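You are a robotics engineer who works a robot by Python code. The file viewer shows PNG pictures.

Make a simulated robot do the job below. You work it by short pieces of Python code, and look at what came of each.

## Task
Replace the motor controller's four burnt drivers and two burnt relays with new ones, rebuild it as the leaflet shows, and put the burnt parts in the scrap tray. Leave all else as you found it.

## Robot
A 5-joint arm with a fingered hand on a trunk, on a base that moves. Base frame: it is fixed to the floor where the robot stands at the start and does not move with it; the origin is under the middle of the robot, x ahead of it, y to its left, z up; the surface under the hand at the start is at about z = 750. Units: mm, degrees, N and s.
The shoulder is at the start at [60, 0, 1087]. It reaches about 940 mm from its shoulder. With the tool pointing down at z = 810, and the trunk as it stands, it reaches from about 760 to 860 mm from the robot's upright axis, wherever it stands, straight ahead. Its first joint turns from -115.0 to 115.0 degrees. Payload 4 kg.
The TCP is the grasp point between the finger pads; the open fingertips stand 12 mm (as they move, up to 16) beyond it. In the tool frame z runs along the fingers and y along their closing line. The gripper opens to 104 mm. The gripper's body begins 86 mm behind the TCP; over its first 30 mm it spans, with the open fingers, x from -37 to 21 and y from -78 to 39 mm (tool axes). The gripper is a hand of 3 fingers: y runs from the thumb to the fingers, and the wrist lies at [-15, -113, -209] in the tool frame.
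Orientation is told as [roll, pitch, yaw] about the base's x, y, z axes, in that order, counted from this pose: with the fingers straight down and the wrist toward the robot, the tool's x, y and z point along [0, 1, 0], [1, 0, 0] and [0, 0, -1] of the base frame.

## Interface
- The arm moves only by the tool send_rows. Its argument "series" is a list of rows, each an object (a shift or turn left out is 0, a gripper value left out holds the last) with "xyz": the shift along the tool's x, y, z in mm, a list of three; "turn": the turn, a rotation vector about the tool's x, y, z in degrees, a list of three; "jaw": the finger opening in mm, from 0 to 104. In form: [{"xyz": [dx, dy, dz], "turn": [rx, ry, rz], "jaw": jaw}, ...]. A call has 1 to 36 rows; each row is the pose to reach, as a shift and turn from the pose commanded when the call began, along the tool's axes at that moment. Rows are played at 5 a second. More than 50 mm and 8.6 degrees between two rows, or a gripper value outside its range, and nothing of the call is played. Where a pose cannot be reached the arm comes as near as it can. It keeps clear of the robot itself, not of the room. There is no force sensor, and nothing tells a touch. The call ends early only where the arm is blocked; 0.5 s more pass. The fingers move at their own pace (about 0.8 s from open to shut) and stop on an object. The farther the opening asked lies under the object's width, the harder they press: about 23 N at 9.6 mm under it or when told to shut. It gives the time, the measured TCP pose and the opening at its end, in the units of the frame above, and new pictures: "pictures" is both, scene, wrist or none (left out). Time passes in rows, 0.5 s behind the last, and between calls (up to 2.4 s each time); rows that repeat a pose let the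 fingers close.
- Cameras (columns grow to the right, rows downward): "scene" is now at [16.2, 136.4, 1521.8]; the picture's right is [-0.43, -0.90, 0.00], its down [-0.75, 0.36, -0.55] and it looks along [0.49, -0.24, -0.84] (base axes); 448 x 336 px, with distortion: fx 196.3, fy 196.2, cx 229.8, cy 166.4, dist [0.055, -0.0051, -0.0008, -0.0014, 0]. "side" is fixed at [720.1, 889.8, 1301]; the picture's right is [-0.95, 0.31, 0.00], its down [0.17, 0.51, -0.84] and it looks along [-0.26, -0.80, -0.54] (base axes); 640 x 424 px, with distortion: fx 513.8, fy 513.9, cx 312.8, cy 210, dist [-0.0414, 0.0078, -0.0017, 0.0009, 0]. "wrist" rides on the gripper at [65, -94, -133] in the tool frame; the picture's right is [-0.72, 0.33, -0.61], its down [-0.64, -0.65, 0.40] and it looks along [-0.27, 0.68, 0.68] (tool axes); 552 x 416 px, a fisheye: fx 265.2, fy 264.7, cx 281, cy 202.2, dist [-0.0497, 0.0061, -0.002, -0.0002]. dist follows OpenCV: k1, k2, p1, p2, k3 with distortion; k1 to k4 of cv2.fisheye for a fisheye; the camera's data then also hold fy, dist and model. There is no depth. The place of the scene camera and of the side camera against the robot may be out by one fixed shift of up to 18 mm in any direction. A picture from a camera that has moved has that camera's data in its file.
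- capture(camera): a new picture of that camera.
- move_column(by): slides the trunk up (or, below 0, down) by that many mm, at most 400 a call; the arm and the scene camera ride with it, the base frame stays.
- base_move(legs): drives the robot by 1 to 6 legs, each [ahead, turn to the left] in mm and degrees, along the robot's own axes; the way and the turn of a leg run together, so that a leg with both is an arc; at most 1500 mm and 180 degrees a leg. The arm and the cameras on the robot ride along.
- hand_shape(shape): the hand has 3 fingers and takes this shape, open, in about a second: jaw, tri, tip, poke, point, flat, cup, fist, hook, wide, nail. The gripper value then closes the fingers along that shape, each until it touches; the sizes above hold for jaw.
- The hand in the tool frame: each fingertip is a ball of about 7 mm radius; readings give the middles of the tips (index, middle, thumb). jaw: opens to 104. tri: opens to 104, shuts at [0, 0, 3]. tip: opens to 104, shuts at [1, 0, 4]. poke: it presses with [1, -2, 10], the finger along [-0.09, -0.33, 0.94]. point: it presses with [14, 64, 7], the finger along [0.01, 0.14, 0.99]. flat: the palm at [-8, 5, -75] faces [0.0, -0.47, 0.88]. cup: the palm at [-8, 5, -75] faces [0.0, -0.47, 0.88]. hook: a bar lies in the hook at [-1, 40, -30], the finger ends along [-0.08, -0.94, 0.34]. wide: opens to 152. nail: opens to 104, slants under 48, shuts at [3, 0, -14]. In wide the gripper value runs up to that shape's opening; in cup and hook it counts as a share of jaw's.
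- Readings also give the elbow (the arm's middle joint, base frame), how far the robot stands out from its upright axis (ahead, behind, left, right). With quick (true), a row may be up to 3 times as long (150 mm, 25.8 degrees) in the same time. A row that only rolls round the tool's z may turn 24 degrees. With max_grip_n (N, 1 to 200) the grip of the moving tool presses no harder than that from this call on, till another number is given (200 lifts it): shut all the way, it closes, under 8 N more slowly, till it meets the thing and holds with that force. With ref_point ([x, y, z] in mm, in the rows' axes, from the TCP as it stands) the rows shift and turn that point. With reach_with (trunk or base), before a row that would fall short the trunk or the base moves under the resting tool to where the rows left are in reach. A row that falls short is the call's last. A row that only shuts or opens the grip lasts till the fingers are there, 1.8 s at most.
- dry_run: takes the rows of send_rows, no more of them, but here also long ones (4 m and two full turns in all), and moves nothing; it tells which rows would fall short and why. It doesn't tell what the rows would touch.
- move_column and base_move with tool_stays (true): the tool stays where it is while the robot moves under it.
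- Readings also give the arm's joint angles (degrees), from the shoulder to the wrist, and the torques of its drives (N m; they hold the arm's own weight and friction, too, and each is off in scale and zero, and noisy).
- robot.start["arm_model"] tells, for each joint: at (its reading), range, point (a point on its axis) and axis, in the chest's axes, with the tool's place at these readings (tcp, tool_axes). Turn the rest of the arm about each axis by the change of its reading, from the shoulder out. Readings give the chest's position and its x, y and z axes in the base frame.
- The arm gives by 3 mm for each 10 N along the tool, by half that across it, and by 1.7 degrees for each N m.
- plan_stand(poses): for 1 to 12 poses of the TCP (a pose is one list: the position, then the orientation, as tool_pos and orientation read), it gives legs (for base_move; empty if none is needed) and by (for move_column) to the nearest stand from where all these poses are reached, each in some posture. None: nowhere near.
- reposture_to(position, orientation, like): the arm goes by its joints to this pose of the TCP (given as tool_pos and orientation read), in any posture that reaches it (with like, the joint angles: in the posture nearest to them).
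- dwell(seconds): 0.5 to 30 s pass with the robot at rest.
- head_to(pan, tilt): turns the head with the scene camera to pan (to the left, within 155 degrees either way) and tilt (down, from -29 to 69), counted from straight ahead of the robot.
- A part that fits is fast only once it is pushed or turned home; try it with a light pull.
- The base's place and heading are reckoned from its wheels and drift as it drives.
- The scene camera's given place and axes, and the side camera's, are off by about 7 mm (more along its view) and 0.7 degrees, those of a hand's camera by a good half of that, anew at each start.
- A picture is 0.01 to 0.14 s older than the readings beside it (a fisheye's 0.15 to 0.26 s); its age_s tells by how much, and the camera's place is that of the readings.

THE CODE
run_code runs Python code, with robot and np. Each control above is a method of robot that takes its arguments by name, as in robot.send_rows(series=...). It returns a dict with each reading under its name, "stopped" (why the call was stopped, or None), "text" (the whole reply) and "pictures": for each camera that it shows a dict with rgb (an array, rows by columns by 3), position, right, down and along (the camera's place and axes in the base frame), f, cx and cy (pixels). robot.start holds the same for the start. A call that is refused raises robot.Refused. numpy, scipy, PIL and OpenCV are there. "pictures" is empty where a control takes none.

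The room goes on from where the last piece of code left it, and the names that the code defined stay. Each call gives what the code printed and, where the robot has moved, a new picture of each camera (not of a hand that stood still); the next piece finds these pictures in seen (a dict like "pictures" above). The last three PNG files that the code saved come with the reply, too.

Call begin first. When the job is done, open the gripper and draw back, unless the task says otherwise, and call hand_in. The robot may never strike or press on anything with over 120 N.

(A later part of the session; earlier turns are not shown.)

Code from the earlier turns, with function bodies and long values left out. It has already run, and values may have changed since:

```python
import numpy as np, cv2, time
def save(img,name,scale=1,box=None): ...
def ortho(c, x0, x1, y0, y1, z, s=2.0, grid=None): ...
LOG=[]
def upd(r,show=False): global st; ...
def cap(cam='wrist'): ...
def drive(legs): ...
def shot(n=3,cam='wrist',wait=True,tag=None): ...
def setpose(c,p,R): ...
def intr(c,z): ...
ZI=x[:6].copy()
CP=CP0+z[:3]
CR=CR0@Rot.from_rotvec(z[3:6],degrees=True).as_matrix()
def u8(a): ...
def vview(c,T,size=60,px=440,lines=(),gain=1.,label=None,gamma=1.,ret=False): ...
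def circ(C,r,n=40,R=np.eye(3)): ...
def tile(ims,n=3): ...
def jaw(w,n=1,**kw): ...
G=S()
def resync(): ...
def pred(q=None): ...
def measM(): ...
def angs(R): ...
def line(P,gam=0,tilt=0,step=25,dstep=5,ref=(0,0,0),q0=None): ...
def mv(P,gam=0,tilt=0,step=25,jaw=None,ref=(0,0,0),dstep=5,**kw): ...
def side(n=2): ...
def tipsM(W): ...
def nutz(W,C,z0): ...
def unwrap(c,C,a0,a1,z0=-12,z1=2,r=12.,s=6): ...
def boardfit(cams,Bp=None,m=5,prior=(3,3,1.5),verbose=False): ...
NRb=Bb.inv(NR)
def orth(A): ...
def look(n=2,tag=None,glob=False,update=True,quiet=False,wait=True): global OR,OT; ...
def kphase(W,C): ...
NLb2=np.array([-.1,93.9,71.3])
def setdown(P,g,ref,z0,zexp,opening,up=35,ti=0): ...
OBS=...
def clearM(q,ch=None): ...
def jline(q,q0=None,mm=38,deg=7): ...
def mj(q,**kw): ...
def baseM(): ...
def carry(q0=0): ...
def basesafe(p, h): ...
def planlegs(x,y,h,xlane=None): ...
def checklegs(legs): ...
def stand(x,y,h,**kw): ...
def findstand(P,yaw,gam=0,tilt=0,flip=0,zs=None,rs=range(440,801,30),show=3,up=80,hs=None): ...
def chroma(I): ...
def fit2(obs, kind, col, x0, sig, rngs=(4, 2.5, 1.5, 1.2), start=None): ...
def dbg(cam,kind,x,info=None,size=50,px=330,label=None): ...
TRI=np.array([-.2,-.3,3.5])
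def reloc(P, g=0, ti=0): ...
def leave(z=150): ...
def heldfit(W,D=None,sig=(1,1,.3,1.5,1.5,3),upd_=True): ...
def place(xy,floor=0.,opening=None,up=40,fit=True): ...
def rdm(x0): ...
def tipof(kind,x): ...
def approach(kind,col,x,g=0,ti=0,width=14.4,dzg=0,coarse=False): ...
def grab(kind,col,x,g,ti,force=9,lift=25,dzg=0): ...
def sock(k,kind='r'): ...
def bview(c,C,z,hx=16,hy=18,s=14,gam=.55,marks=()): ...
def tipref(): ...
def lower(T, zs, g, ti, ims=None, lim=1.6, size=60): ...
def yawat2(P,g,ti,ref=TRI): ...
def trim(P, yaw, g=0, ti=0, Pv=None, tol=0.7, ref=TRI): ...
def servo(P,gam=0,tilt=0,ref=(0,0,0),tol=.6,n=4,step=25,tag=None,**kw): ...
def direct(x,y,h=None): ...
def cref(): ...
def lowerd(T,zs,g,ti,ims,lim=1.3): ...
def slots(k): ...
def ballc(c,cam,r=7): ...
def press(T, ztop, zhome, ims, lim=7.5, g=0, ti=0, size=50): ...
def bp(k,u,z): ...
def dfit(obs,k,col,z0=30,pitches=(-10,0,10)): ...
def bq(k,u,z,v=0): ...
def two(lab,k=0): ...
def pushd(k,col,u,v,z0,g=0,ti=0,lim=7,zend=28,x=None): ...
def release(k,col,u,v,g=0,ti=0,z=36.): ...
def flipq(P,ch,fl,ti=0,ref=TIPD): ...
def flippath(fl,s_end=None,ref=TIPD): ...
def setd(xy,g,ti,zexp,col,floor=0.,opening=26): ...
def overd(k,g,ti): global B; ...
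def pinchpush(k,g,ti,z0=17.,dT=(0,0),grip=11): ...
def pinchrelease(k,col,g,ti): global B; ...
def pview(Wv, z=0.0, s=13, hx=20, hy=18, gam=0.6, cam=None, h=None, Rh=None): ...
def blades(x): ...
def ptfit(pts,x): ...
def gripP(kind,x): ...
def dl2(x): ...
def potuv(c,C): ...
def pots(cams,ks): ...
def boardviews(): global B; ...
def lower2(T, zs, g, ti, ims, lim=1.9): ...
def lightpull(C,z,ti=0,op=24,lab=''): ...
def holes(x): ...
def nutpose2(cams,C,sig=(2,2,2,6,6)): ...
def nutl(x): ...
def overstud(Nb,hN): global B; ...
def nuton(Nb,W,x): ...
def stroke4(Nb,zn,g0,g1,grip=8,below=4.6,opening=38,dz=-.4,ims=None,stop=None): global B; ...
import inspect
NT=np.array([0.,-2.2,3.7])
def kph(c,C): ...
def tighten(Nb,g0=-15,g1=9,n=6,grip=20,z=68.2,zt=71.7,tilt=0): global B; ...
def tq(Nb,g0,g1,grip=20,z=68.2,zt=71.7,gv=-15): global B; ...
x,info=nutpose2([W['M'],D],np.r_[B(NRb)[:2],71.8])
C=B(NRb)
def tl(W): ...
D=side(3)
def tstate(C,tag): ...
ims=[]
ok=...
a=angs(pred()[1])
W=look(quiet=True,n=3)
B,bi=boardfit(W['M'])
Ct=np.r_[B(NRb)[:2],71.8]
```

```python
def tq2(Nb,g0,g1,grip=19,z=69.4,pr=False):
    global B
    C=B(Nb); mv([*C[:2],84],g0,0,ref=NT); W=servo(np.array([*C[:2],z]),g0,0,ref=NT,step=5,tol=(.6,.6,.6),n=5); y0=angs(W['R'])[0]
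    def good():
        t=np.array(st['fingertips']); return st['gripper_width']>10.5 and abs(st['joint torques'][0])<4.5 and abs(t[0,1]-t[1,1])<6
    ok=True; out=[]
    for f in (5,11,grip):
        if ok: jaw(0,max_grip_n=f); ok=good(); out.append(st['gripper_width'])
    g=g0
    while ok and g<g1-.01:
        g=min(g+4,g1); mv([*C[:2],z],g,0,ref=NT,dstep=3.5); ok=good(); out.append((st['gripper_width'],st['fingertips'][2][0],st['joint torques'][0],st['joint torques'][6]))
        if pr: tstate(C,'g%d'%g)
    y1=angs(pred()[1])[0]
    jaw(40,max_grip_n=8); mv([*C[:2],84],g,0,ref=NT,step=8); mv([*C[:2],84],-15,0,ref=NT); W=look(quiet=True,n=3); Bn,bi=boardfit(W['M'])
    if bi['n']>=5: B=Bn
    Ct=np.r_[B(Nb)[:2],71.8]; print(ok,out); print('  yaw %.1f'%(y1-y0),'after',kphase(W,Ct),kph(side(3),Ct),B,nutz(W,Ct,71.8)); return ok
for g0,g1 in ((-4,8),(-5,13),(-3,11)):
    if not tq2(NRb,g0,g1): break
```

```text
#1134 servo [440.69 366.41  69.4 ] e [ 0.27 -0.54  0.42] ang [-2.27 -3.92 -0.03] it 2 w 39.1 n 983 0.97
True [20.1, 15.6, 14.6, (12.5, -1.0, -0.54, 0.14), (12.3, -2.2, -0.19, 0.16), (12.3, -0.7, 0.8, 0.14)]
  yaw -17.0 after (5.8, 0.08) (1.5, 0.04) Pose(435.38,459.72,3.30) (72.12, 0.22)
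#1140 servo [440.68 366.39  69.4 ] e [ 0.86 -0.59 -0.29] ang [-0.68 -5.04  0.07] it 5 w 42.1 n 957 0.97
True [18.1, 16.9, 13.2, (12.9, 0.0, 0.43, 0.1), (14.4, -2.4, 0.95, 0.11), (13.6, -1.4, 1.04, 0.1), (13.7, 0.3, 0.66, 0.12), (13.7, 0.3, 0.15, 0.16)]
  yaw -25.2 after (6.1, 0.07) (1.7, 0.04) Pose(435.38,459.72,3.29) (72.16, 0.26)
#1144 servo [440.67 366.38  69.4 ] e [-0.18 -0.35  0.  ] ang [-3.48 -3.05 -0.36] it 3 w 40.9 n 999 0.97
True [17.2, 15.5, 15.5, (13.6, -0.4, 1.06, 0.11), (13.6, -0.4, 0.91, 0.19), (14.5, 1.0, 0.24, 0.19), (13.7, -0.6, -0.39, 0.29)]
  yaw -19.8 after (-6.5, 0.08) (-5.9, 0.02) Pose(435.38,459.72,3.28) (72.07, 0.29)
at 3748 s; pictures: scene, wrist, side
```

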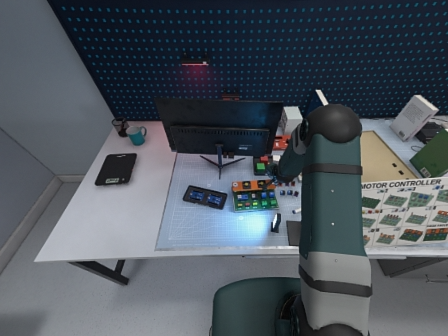

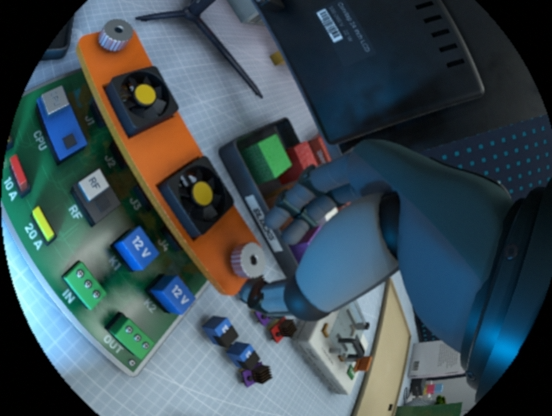

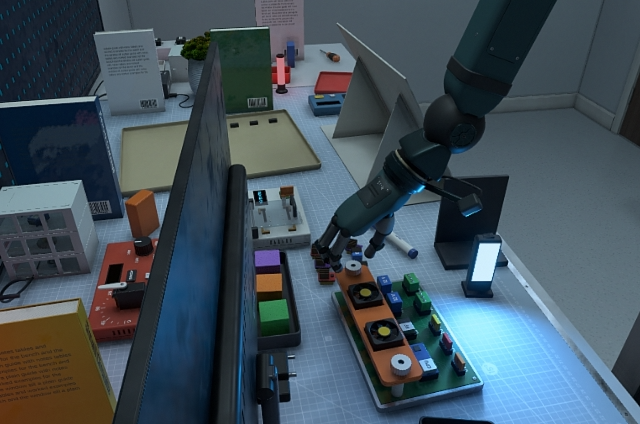

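```python
C=B(NRb); Ct=np.r_[C[:2],71.8]
def strip(c):
    a=np.degrees(np.arctan2(*(c['position']-Ct)[1::-1])); return a
rows=[]
def rec(tag):
    W=look(update=False,quiet=True,n=4); D=side(6)
    print(tag,'yaw %.1f'%angs(W['R'])[0],'w',st['gripper_width'],'tq',np.array(st['joint torques'])[[0,6]],kphase(W,Ct),kph(D,Ct))
    a=unwrap(W['M'],Ct,90,210,z0=-9,z1=0,s=5); b=unwrap(D,Ct,0,120,z0=-9,z1=0,s=5)
    f=lambda x:u8(255*(np.clip(x,0,255)/np.percentile(x,99.5))**.9)
    im=np.ascontiguousarray(np.hstack([f(a),f(b)])); cv2.putText(im,tag,(2,14),0,.5,(255,255,0),1); rows.append(im)
mv([*C[:2],84],-4,0,ref=NT); W=servo(np.array([*C[:2],69.4]),-4,0,ref=NT,step=5,tol=.6,n=5); rec('open')
for f in (5,11,19): jaw(0,max_grip_n=f)
rec('19N')
if st['gripper_width']>10.5 and abs(st['joint torques'][0])<4.5:
    for g in (-1,2,4.5,7): mv([*C[:2],69.4],g,0,ref=NT,dstep=3); rec('g%.1f'%g)
jaw(40,max_grip_n=8); rec('released')
mv([*C[:2],69.4],-4,0,ref=NT,dstep=3); rec('back')
save(np.vstack(rows),'a.png')
```

```text
#1148 servo [440.66 366.39  69.4 ] e [ 0.33 -0.46 -0.43] ang [-2.22 -3.95  0.08] it 3 w 40.7 n 985 0.96
open yaw -2.2 w 40.7 tq [0.27 0.12] (-6.8, 0.12) (-6.0, 0.02)
19N yaw -2.1 w 14.6 tq [0.57 0.09] (-6.0, 0.08) (7.3, 0.04)
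g-1.0 yaw -6.1 w 14.5 tq [0.27 0.12] (-5.8, 0.1) (-6.5, 0.04)
g2.0 yaw -10.2 w 14.5 tq [-0.02  0.15] (-6.2, 0.1) (-5.5, 0.04)
g4.5 yaw -13.7 w 13.7 tq [0.19 0.21] (-7.5, 0.11) (6.6, 0.02)
g7.0 yaw -17.4 w 13.5 tq [0.03 0.22] (1.9, 0.08) (2.0, 0.07)
released yaw -17.6 w 38.7 tq [0.21 0.11] (2.1, 0.06) (0.8, 0.02)
back yaw -1.9 w 38.7 tq [0.39 0.12] (2.8, 0.12) (1.0, 0.05)
at 3765 s; pictures: scene, wrist, side, a.png
```

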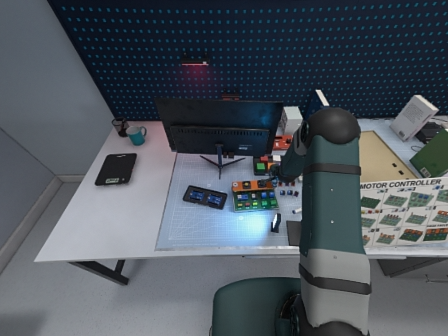

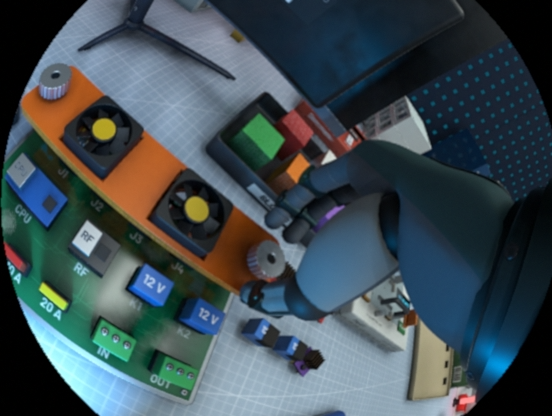

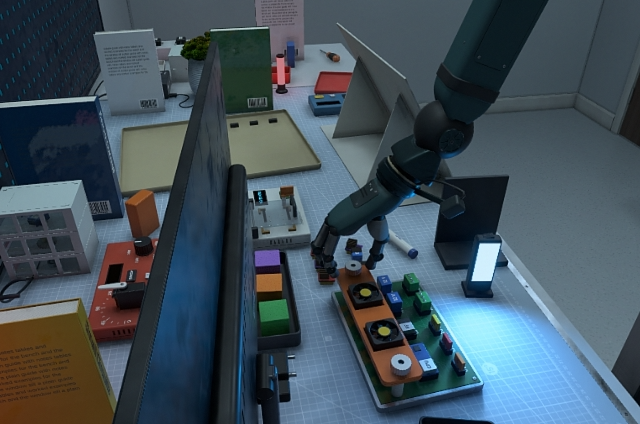

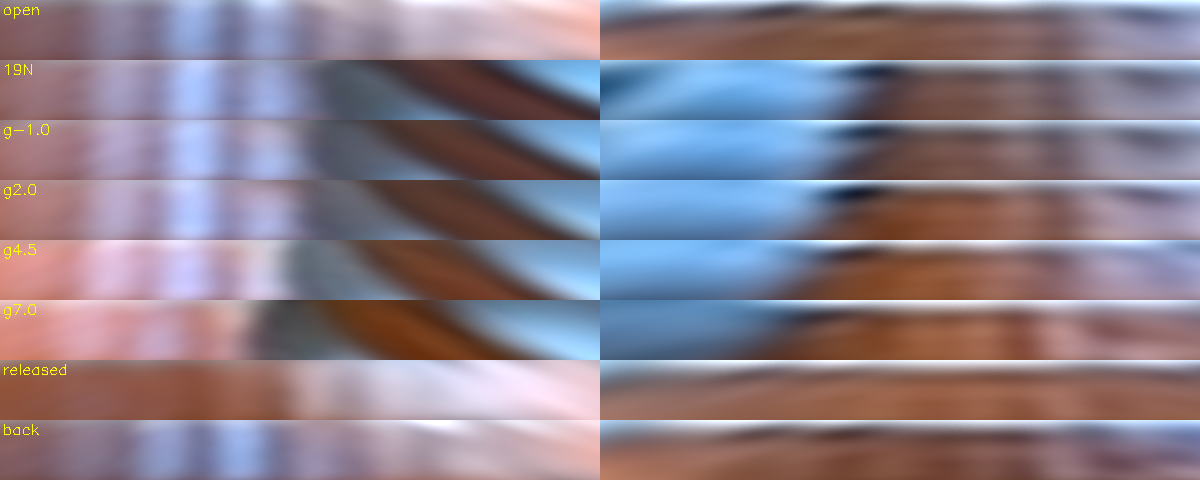

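```python
def tq3(Nb,g0,g1,grip=19,z=69.4,dg=3.):
    global B
    C=B(Nb); Ct=np.r_[C[:2],71.8]; mv([*C[:2],z],g0,0,ref=NT,dstep=4)
    for i in range(3):
        if i: mv([*C[:2],z],g0,0,ref=NT)
        dp=G.dp.copy(); W=look(quiet=True,n=3); G.dp=dp+.6*(G.dp-dp); e=W['p']+W['R']@NT-[*C[:2],z]
        if np.abs(e).max()<.8: break
    p0=kphase(W,Ct); B0,_=boardfit(W['M']); print('start',p0,B0,'e',e.round(1))
    def good():
        t=np.array(st['fingertips']); return st['gripper_width']>10.5 and abs(st['joint torques'][0])<4.5 and abs(t[0,1]-t[1,1])<6
    ok=True
    for f in (5,11,grip):
        if ok: jaw(0,max_grip_n=f); ok=good()
    g=g0; ph=p0[0]; tot=0; y0=angs(pred()[1])[0]; out=[]
    while ok and g<g1-.01:
        g=min(g+dg,g1); mv([*C[:2],z],g,0,ref=NT,dstep=3.5); ok=good(); W=look(update=False,quiet=True,n=2); k=kphase(W,Ct); Bn,bi=boardfit(W['M'])
        d=(k[0]-ph+11)%15-11; tot+=d; ph=k[0]; out.append('%.0f:%.1f(%.2f) T%.2f a%.2f'%(angs(W['R'])[0]-y0,tot,k[1],st['joint torques'][6],Bn.a-B0.a))
        if bi['n']>=5 and (np.hypot(Bn.x-B0.x,Bn.y-B0.y)>1. or abs(Bn.a-B0.a)>.5): ok=False; out.append('BOARD')
    w=st['gripper_width']; jaw(40,max_grip_n=8); mv([*C[:2],z],g0,0,ref=NT,dstep=4); W=look(update=False,quiet=True,n=3); Bn,bi=boardfit(W['M'])
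    if bi['n']>=5 and np.hypot(Bn.x-B0.x,Bn.y-B0.y)>.4: B=Bn
    k=kphase(W,np.r_[B(Nb)[:2],71.8]); d=k[0]-p0[0]; d=d+15*np.round((tot-d)/15)
    print('  ',' | '.join(out)); print('   ok',ok,'w',w,'net %.1f'%d,k,Bn,nutz(W,Ct,71.8)); return ok,d
for i in range(3):
    ok,d=tq3(NRb,-6,15)
    if not ok: break
```

```text
start (2.6, 0.12) Pose(435.27,459.80,3.32) e [ 0.3 -0.1 -0.7]
   -5:-0.6(0.08) T0.09 a-0.03 | -9:0.8(0.06) T0.08 a-0.03 | -13:0.7(0.06) T0.07 a-0.07 | -18:-1.9(0.07) T0.22 a-0.05 | -21:-8.8(0.01) T0.26 a-0.04 | -25:-13.9(0.03) T0.23 a-0.04 | -29:-10.3(0.03) T0.21 a-0.07
   ok True w 14.0 net -12.3 (5.3, 0.12) Pose(435.28,459.79,3.31) (71.91, 0.3)
start (5.3, 0.12) Pose(435.29,459.79,3.31) e [-0.6  0.7  0.7]
   -4:0.3(0.07) T0.13 a-0.01 | -8:0.7(0.07) T0.16 a0.00 | -12:-0.3(0.08) T0.19 a-0.01 | -17:-9.5(0.05) T0.20 a-0.03 | -21:-13.1(0.03) T0.19 a-0.02 | -25:-13.6(0.02) T0.05 a-0.03 | -29:-24.1(0.02) T-0.04 a-0.06
   ok False w 12.8 net -30.6 (4.7, 0.12) Pose(435.27,459.75,3.32) (71.87, 0.3)
at 3799 s; pictures: scene, wrist, side
```

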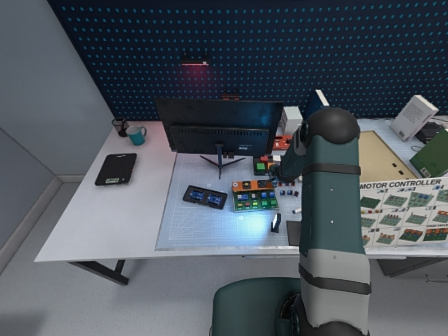

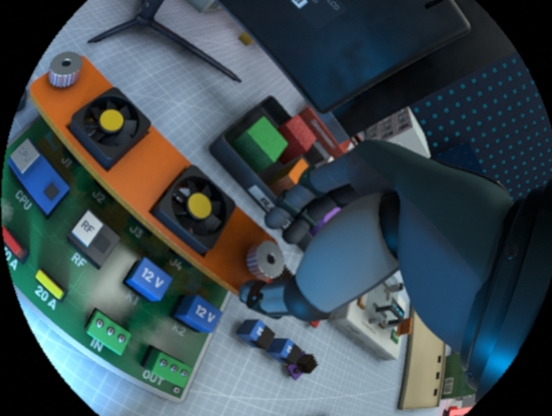

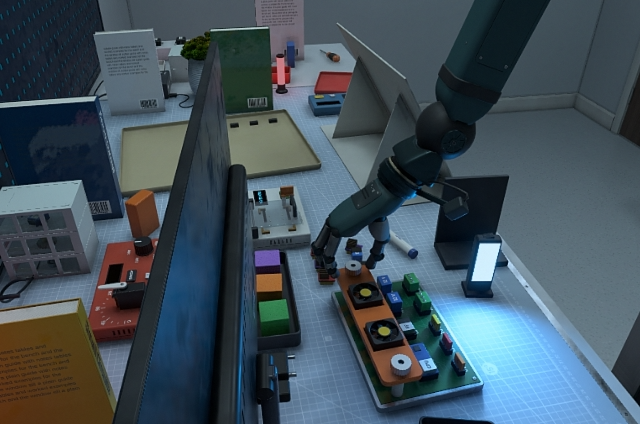

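```python
for i in range(5):
    ok,d=tq3(NRb,-7,9,dg=3.2)
    if not ok: break
```

```text
start (5.0, 0.12) Pose(435.24,459.69,3.32) e [ 0.3 -0.4 -0.3]
   -4:-0.6(0.12) T0.17 a-0.03 | -9:-0.5(0.07) T0.17 a-0.02 | -13:0.4(0.07) T0.19 a-0.03 | -18:-1.6(0.06) T0.27 a-0.06 | -22:-1.2(0.02) T0.26 a-0.01
   ok True w 13.1 net -3.3 (1.7, 0.12) Pose(435.29,459.72,3.31) (72.0, 0.31)
start (1.7, 0.12) Pose(435.27,459.73,3.31) e [0.  0.2 0.3]
   -5:-0.2(0.13) T0.14 a-0.02 | -9:-0.5(0.06) T0.11 a-0.02 | -14:-0.5(0.04) T0.14 a-0.05 | -19:0.9(0.05) T0.22 a-0.05 | -23:0.5(0.06) T0.27 a-0.07
   ok True w 15.4 net -0.7 (1.0, 0.12) Pose(435.27,459.75,3.31) (71.98, 0.29)
start (0.9, 0.12) Pose(435.29,459.76,3.31) e [ 0.1 -0.5 -0.2]
   -4:0.2(0.10) T0.23 a-0.02 | -9:-0.1(0.12) T0.26 a-0.01 | -14:-0.4(0.07) T0.22 a-0.03 | -18:-2.1(0.04) T0.26 a-0.04 | -23:-5.2(0.01) T0.24 a-0.07
   ok True w 13.7 net -0.7 (0.2, 0.12) Pose(435.30,459.75,3.31) (71.99, 0.3)
start (0.3, 0.12) Pose(435.28,459.75,3.31) e [-0.1  0.2  0.6]
   -4:-0.2(0.11) T0.11 a-0.02 | -9:-0.4(0.07) T0.08 a-0.01 | -13:-1.0(0.06) T0.07 a-0.03 | -18:-1.6(0.07) T0.09 a-0.04 | -22:-2.5(0.04) T0.10 a-0.06
   ok True w 12.8 net -0.8 (-0.5, 0.12) Pose(435.28,459.76,3.31) (71.96, 0.35)
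start (-0.4, 0.12) Pose(435.27,459.75,3.31) e [ 0.5 -0.1  0.3]
   -4:-0.2(0.10) T0.11 a-0.02 | -9:-0.7(0.13) T0.17 a-0.02 | -14:-2.4(0.04) T0.06 a-0.04 | -18:-2.5(0.05) T0.01 a-0.04 | -23:-3.9(0.03) T0.04 a-0.07
   ok True w 12.8 net -1.1 (-1.5, 0.13) Pose(435.30,459.75,3.30) (72.01, 0.27)
at 3874 s; pictures: scene, wrist, side
```

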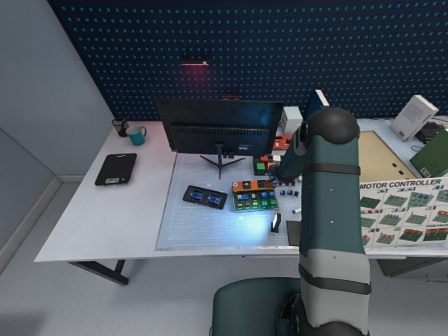

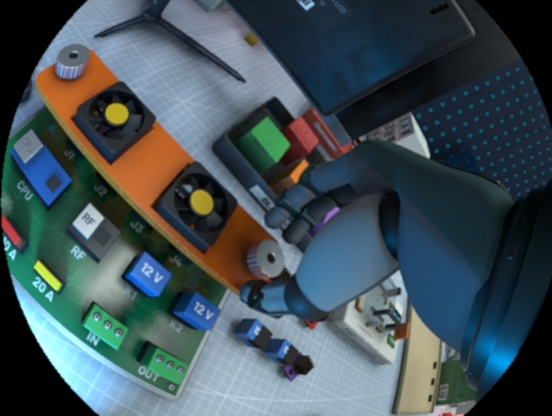

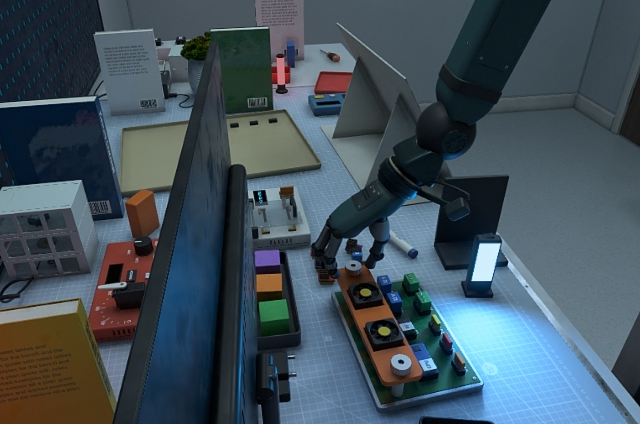

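```python
C=B(NRb); mv([*C[:2],105],-7,0,ref=NT,step=9); C=B(NLb2); mv([*C[:2],105],-9,0,ref=NT); look(quiet=True); mv([*C[:2],84],-9,0,ref=NT,step=10)
W=look(quiet=True,n=3); D=side(3); B,bi=boardfit(W['M']); x,info=nutpose2([W['M'],D],np.r_[B(NLb2)[:2],71.8]); print(B,bi,B.inv(x[:3]),x[3:])
C=B(NLb2); servo(np.array([*C[:2],69.2]),-9,0,ref=NT,step=5,tol=.6,n=4)
for i in range(3):
    ok,d=tq3(NLb2,-9,7,dg=3.2,z=69.2)
    if not ok: break
```

```text
Pose(435.24,459.68,3.27) {'n': 10, 'med': 0.09} [-0.05 93.84 71.76] [ 1.21 -1.67]
#1218 servo [429.78 553.42  69.2 ] e [-0.04 -0.02  0.1 ] ang [24.52 -9.03 -0.25] it 4 w 40.5 n 816 0.98
start (2.8, 0.01) Pose(435.18,459.63,3.21) e [-0.1 -0.   0.1]
   -5:-2.5(0.02) T0.25 a-0.01 | -9:-5.5(0.04) T0.23 a-0.06 | -14:-2.2(0.04) T0.11 a-0.06 | -18:-2.7(0.04) T0.07 a-0.02 | -23:-3.3(0.04) T0.11 a0.03
   ok True w 14.5 net -1.6 (1.2, 0.01) Pose(435.17,459.60,3.20) (71.89, 0.31)
start (1.6, 0.01) Pose(435.15,459.62,3.19) e [ 0.1 -0.6  0.2]
   -4:-4.1(0.01) T0.21 a0.05 | -8:-2.7(0.02) T0.28 a0.01 | -13:-2.0(0.05) T0.19 a-0.01 | -18:-2.2(0.04) T0.09 a0.06 | -22:-2.8(0.04) T0.17 a0.05
   ok True w 13.3 net 1.1 (2.7, 0.01) Pose(435.12,459.59,3.19) (71.91, 0.34)
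start (2.2, 0.01) Pose(435.10,459.58,3.18) e [-0.   0.  -0.4]
   -4:-3.7(0.01) T0.12 a0.04 | -9:-4.0(0.02) T0.12 a0.00 | -13:-2.8(0.03) T0.08 a0.05 | -18:-3.5(0.05) T0.10 a0.06 | -22:-3.2(0.04) T0.08 a0.06
   ok True w 13.3 net 0.6 (2.8, 0.01) Pose(435.19,459.61,3.22) (72.0, 0.29)
at 3925 s; pictures: scene, wrist, side
```

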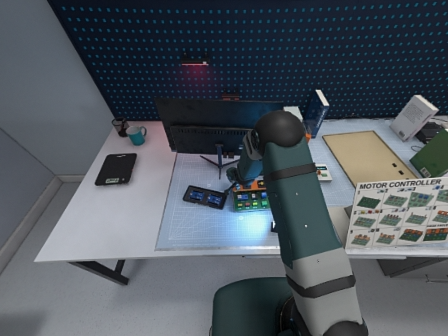

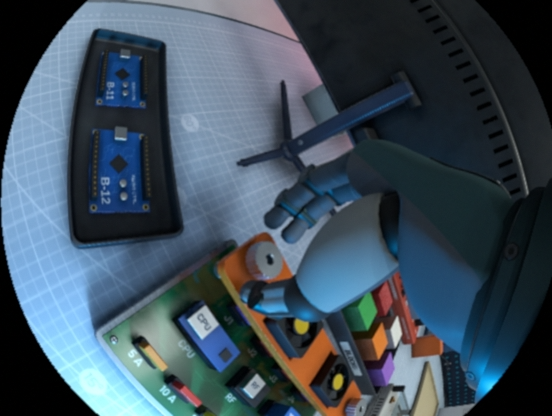

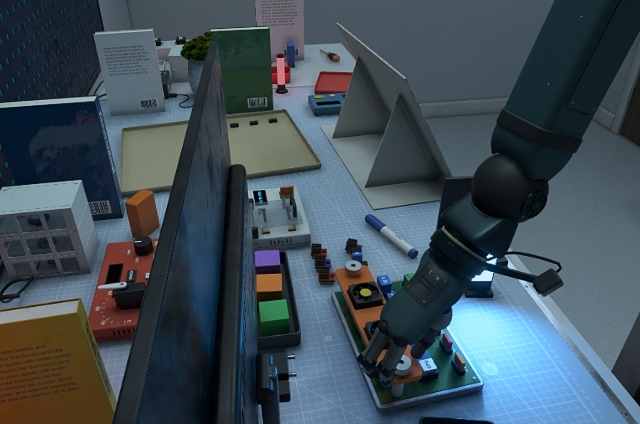

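```python
C=B(NLb2); mv([*C[:2],105],-9,0,ref=NT,step=9)
Ws=[]
for P,gg in (([400,470,130],0),([400,440,120],-22),([400,400,130],10)):
    qs=line(P,gg,0,ref=TRI); assert min(clearM(q)[0] for q in qs)>25
    mv(P,gg,0,ref=TRI); Ws.append(look(quiet=True,n=4))
D=side(5); B,bi=boardfit([w['M'] for w in Ws]); print(B,bi)
save(tile([vview(w['M'],B([-20,0,30]),270,640,gamma=.7) for w in Ws]+[vview(D,B([-20,0,30]),270,640,gamma=.7)],2),'a.png')
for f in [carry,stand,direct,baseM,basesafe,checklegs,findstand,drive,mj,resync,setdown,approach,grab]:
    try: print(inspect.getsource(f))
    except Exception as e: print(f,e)
print(OBS)
```

```text
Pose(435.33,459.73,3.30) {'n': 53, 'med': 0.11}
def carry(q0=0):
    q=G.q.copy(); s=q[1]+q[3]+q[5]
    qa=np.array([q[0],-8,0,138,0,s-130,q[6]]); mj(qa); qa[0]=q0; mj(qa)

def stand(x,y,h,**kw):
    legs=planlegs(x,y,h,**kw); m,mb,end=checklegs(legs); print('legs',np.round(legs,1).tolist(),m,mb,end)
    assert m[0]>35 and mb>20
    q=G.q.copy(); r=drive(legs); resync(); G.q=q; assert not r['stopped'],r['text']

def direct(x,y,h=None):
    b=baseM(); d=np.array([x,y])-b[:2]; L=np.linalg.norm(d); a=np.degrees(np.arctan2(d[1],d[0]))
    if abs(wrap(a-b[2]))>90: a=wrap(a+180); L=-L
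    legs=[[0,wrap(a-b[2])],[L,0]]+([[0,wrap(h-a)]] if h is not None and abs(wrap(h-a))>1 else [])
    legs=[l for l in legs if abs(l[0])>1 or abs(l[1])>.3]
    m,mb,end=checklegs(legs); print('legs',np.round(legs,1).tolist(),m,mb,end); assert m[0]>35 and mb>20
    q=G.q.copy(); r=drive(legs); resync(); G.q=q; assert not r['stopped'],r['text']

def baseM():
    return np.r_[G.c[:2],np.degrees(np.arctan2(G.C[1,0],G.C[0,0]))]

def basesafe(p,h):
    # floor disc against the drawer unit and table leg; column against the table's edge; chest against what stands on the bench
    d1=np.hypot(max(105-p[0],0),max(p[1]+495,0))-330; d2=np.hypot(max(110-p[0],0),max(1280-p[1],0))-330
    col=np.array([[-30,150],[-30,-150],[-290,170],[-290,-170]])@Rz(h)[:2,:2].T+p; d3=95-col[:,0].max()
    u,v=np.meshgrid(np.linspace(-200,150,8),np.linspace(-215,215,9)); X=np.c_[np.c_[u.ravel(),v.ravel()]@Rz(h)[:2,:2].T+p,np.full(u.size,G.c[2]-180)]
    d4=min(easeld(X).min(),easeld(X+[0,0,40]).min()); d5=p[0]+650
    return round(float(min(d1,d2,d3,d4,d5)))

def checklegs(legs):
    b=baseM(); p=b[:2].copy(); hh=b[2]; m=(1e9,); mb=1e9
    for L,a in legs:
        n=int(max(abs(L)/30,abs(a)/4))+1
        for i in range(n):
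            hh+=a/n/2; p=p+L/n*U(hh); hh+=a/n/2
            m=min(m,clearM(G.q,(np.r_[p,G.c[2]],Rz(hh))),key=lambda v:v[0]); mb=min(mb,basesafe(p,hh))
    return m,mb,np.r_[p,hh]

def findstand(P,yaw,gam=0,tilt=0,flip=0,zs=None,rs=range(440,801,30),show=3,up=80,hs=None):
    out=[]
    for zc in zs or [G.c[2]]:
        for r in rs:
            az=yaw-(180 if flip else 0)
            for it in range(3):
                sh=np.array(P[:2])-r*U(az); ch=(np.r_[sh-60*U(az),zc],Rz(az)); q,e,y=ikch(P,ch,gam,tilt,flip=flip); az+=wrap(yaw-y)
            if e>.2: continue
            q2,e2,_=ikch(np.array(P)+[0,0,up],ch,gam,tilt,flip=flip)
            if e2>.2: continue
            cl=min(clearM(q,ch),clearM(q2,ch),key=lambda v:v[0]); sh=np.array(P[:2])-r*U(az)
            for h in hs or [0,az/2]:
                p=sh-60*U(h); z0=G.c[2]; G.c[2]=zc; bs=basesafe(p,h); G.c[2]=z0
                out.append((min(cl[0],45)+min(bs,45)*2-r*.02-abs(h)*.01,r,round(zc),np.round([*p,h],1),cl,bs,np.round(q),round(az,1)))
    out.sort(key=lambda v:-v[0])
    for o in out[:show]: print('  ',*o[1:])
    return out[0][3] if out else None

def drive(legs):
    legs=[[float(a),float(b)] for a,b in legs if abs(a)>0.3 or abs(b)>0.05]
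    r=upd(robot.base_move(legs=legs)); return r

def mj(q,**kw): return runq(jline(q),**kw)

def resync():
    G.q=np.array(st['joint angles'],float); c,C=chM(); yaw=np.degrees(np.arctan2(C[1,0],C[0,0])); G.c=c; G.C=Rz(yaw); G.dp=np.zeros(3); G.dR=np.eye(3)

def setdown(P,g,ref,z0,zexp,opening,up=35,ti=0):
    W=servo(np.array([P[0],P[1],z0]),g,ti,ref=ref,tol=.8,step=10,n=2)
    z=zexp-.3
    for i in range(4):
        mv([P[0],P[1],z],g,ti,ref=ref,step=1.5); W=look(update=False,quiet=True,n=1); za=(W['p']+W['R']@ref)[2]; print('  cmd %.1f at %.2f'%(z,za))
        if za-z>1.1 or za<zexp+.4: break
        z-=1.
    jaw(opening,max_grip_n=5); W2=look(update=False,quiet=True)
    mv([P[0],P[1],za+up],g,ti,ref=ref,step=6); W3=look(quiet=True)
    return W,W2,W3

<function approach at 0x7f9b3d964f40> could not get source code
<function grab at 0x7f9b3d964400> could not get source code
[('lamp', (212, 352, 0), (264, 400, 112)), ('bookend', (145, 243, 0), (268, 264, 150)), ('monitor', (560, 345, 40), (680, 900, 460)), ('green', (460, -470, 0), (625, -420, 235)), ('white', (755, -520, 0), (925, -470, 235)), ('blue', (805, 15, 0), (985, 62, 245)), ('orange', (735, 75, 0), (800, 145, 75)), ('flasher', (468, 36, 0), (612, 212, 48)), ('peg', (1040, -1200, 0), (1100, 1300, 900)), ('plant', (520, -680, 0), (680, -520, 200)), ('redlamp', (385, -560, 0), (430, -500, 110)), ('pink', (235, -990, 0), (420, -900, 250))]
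at 3933 s; pictures: scene, wrist, side, a.png
```

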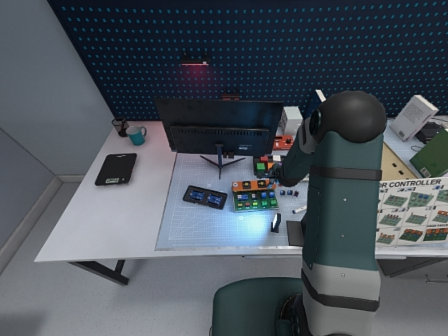

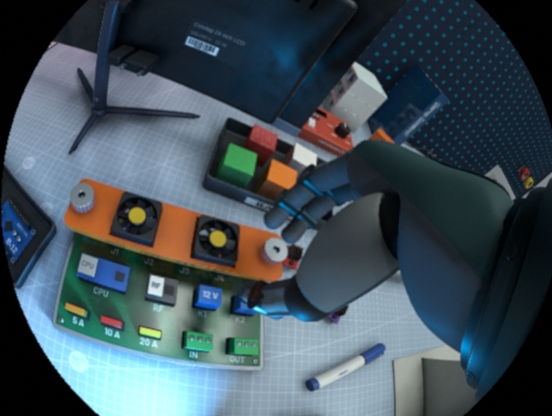

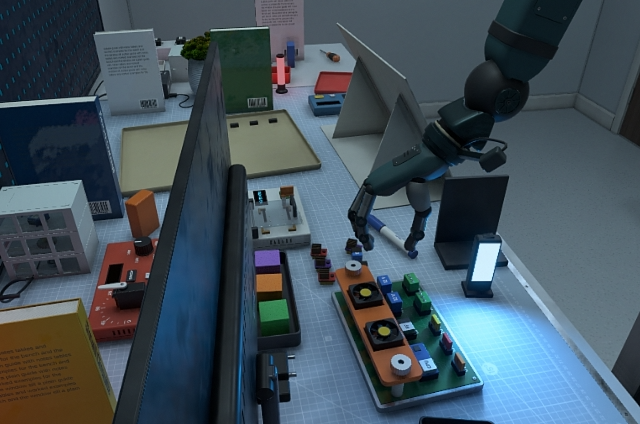

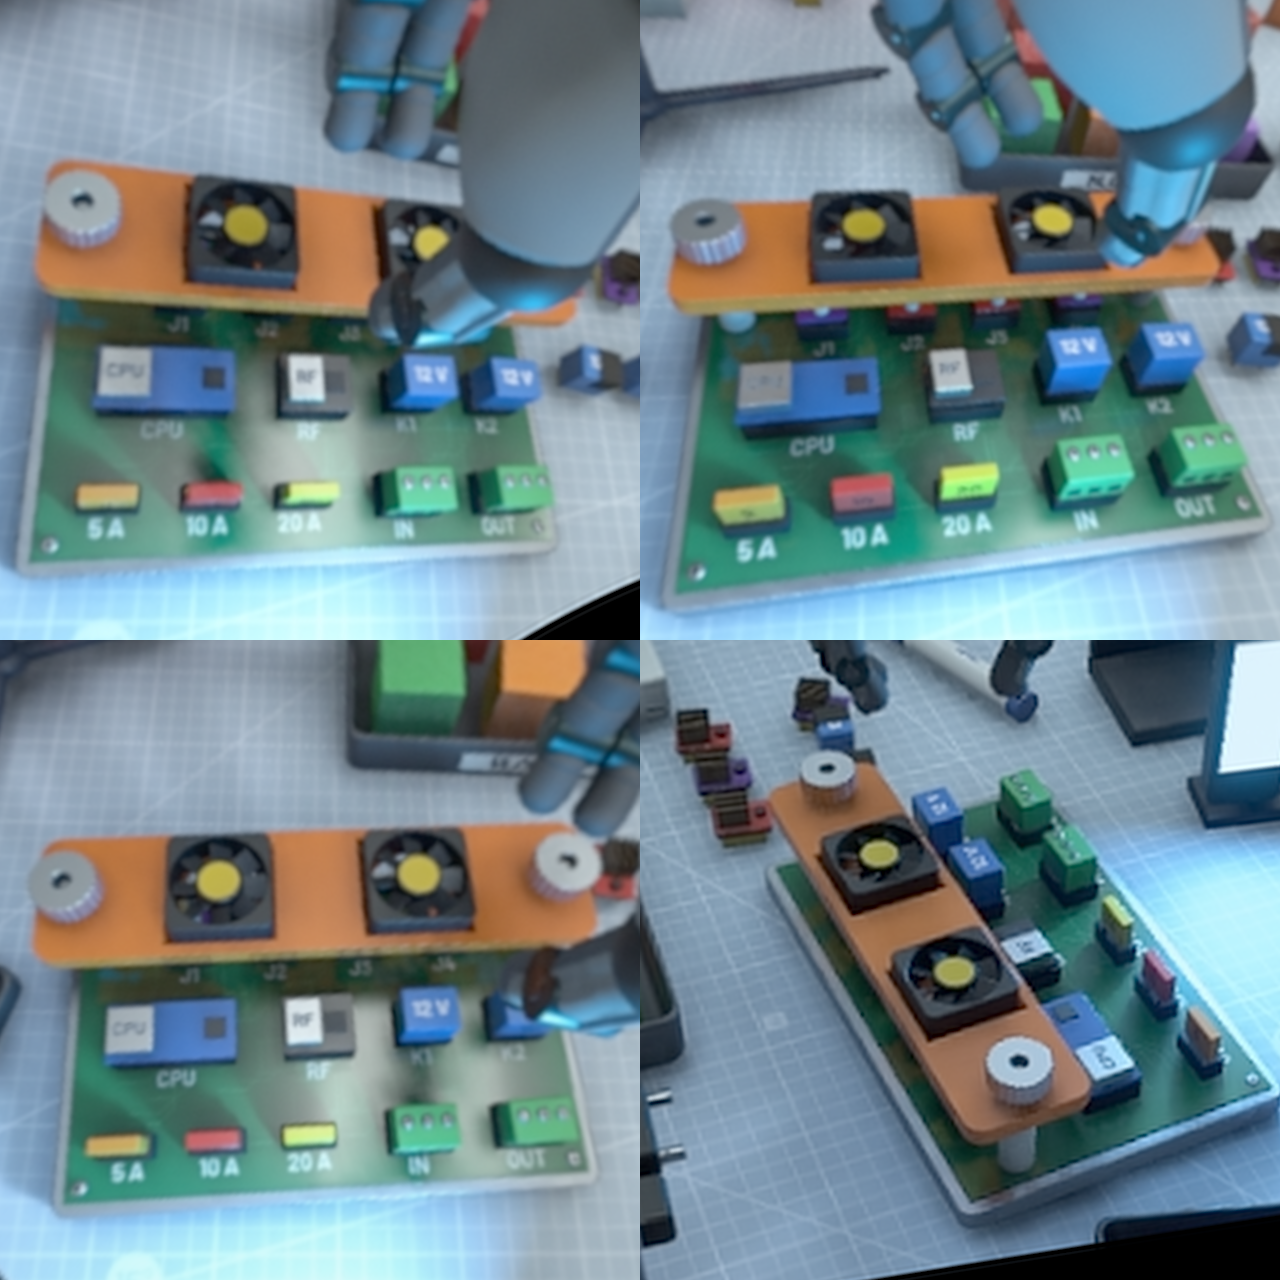

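```python
leave(150)
q=G.q.copy(); s=q[1]+q[3]+q[5]; qa=np.array([q[0],-8,0,138,0,s-130,q[6]]); print(min(clearM(k) for k in jline(qa)))
carry(10); print(st['joint angles'],pred()[0],clearM(G.q))
legs=planlegs(-265,-470,0); print(legs,checklegs(legs))
```

```text
(121, 'monitor', 1)
[10.6, -7.0, 0.0, 137.0, 0.0, 11.9, 16.0] [298.15 368.87 363.47] (219, 'monitor', 1)
[[0, np.float64(84.97238882840588)], [np.float64(-903.4555334035598), 0], [0, np.float64(-83.86076097220666)]] ((148, 'easel', 1), 41, array([-265., -470.,    0.]))
at 3938 s; pictures: scene, wrist, side
```

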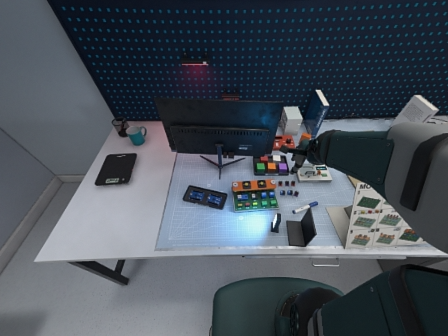

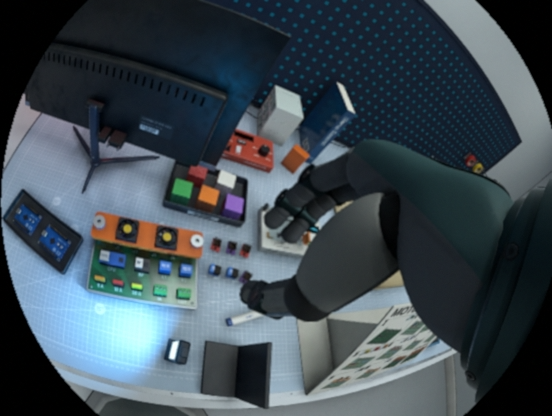

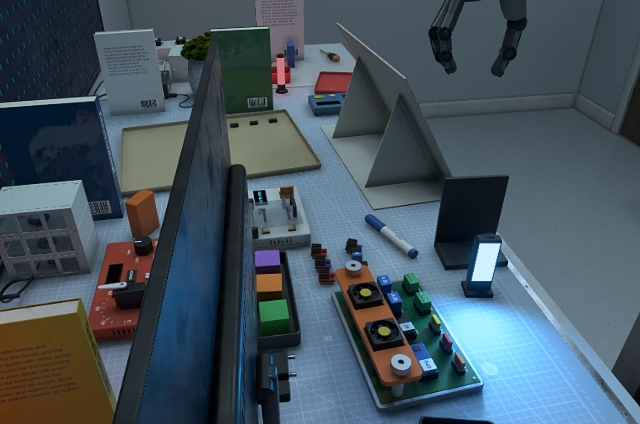

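```python
ims=[]
for pan,tl_ in ((-60,45),(-100,50)):
    r=upd(robot.head_to(pan=pan,tilt=tl_)); ims.append(cv2.resize(r['pictures']['scene']['rgb'],None,fx=1.8,fy=1.8,interpolation=cv2.INTER_CUBIC))
upd(robot.head_to(pan=0,tilt=50)); save(np.hstack(ims),'a.png')
```

```text
at 3943 s; pictures: scene, wrist, side, a.png
```

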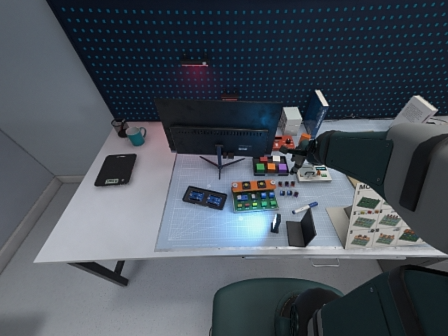

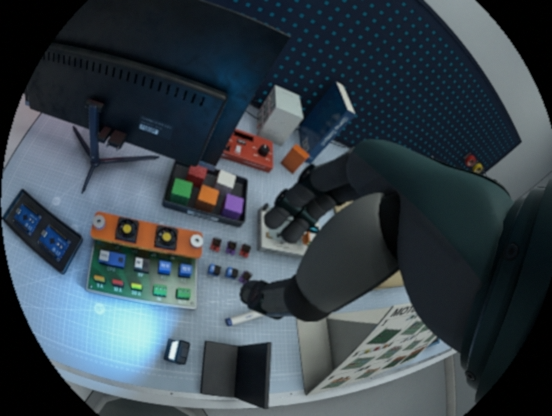

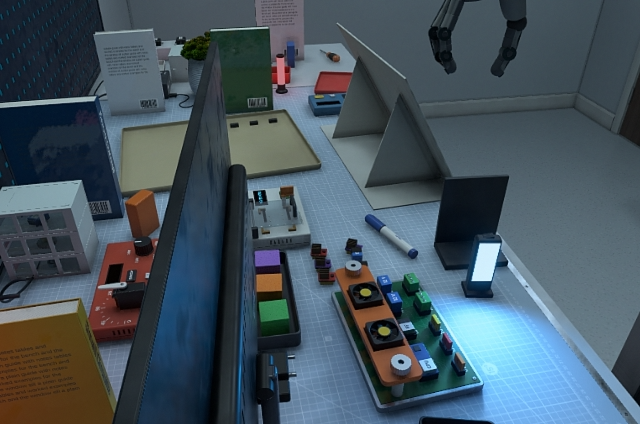

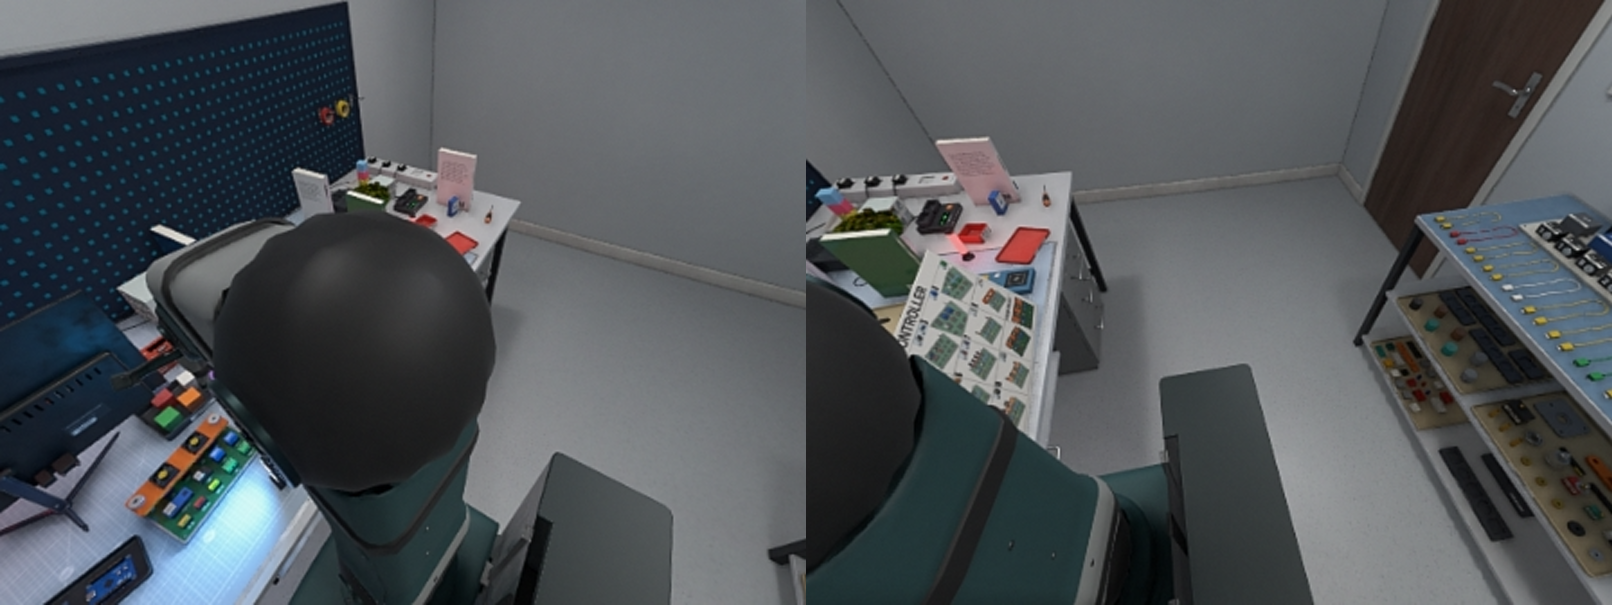

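```python
stand(-320,-420,0); print(baseM())
c=cap('scene'); print({k:(v if k!='rgb' else None) for k,v in c.items()})
```

```text
legs [[0.0, 81.0], [-861.7, 0.0], [0.0, -79.9]] (179, 'easel', 1) 102 [-320. -420.   -0.]
[-354.14 -394.89   -3.44]
{'position': array([-415.4, -135.9, 1620.2]), 'right': array([-0.27, -0.96,  0.  ]), 'down': array([-0.74,  0.21, -0.64]), 'along': array([ 0.62, -0.17, -0.77]), 'f': 196.3, 'cx': 229.8, 'cy': 166.4, 'fy': 196.2, 'dist': array([ 0.06, -0.01, -0.  , -0.  ,  0.  ]), 'model': 'radial', 'age_s': 0.046, 'rgb': None}
at 3954 s; pictures: scene, wrist, side
```

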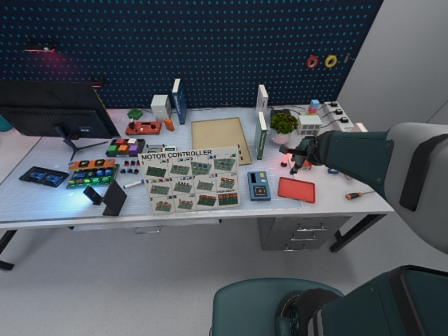

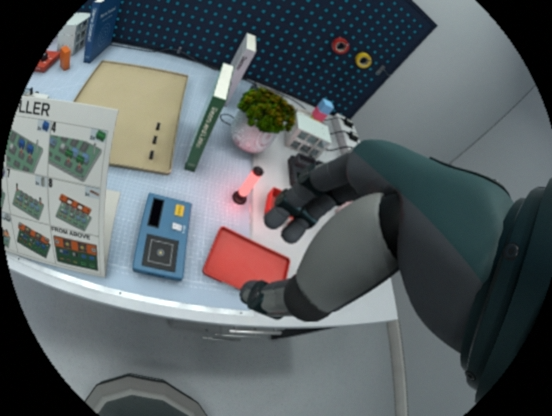

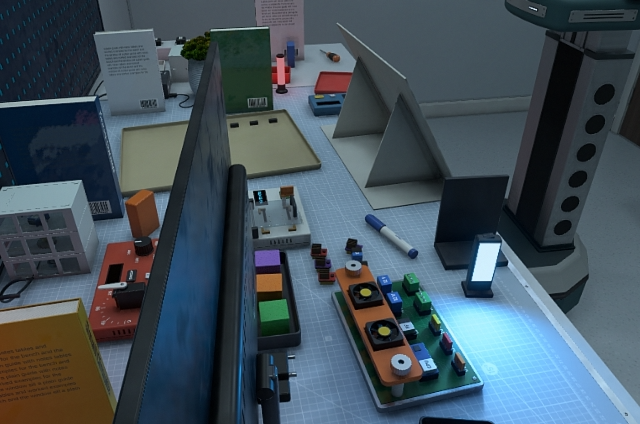

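```python
W0=shot(3); p,R=measM(); R=orth(R); c=intr(setpose(W0,p+R@CP,R@CR),ZI)
save(ortho(c,80,600,-850,-280,0,1.5,50),'b.png')
W=reloc([230,-560,170]); print(W['info'])
save(np.hstack([ortho(W['M'],80,520,-780,-330,0,2,50),cv2.resize(W['rgb'],None,fx=880/416,fy=880/416,interpolation=cv2.INTER_CUBIC)[:880]]),'a.png')
```

```text
global (np.float64(1.0000000000000044), array([-2.2, -9. ]), [array([1.8, 0.1, 0.8, 0.7, 0.4], dtype=float32), array([0.9, 1. , 0.8, 0.8, 1.2], dtype=float32)], np.float64(0.008), 61765)
#1244 tool [ 237.54 -556.53  174.42] ang [-17.96  -0.16   0.03] err [-0.02 -0.   -0.06] w 41.4 | n 677 0.094 0.97 [ 0.22  1.41 -0.08  0.04  0.05 -0.03]
base [-353.87 -394.9    -2.4 ]
{'n': 677, 'ok': True, 'med': 0.094, 'inl': 0.97, 'dx': array([ 0.22,  1.41, -0.08,  0.04,  0.05, -0.03]), 'sd': array([0.1 , 0.13, 0.12, 0.02, 0.02, 0.01])}
at 3959 s; pictures: scene, wrist, side, b.png
```

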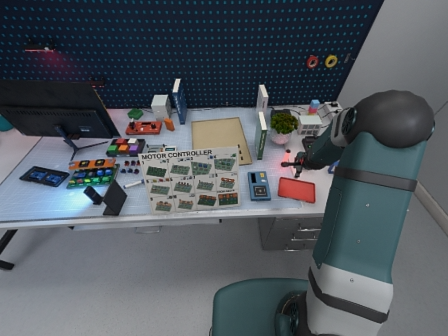

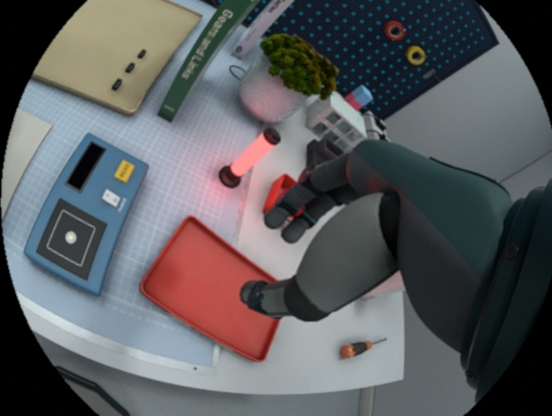

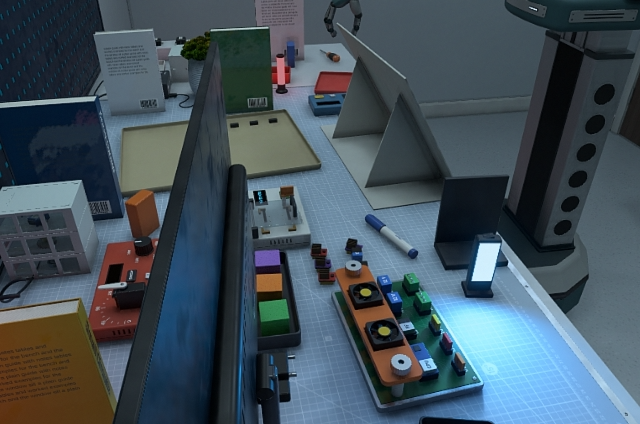

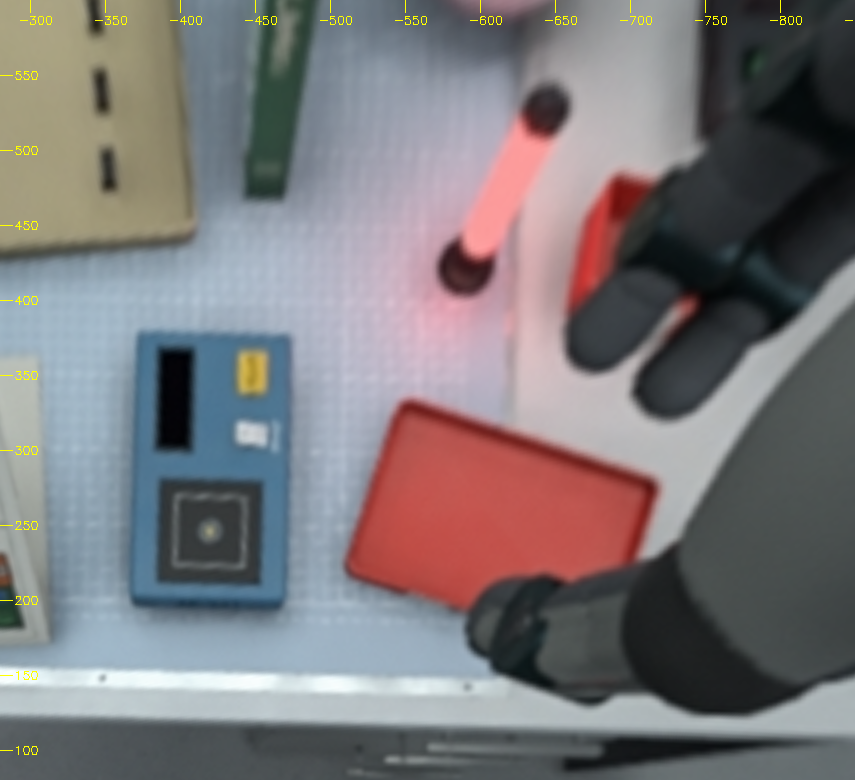

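```python
ims=[]
for P,gg in (([140,-660,110],-10),([130,-680,80],-25)):
    mv(P,gg,0,ref=TRI); W=look(quiet=True,n=6,update=False); print(W['M']['position'],W['err'],W['info']['n'])
    ims+= [vview(W['M'],[205,-590,5],200,600,gamma=.8),vview(W['M'],[400,-700,10],260,600,gamma=.8)]
save(tile(ims,2),'a.png')
```

```text
[  78.65 -548.13  232.19] [-2.31  2.7   1.23] 256
#1246 tool [ 129.57 -676.87   81.98] ang [ -3.15 -24.82   0.02] err [-0.82  1.49 -1.11] w 41.4 | n 59 0.067 1.0 [ 0.12  0.57  0.24  0.06 -0.12  0.01]
[  44.57 -560.83  173.9 ] [-0.82  1.49 -1.11] 59
at 3963 s; pictures: scene, wrist, side, a.png
```

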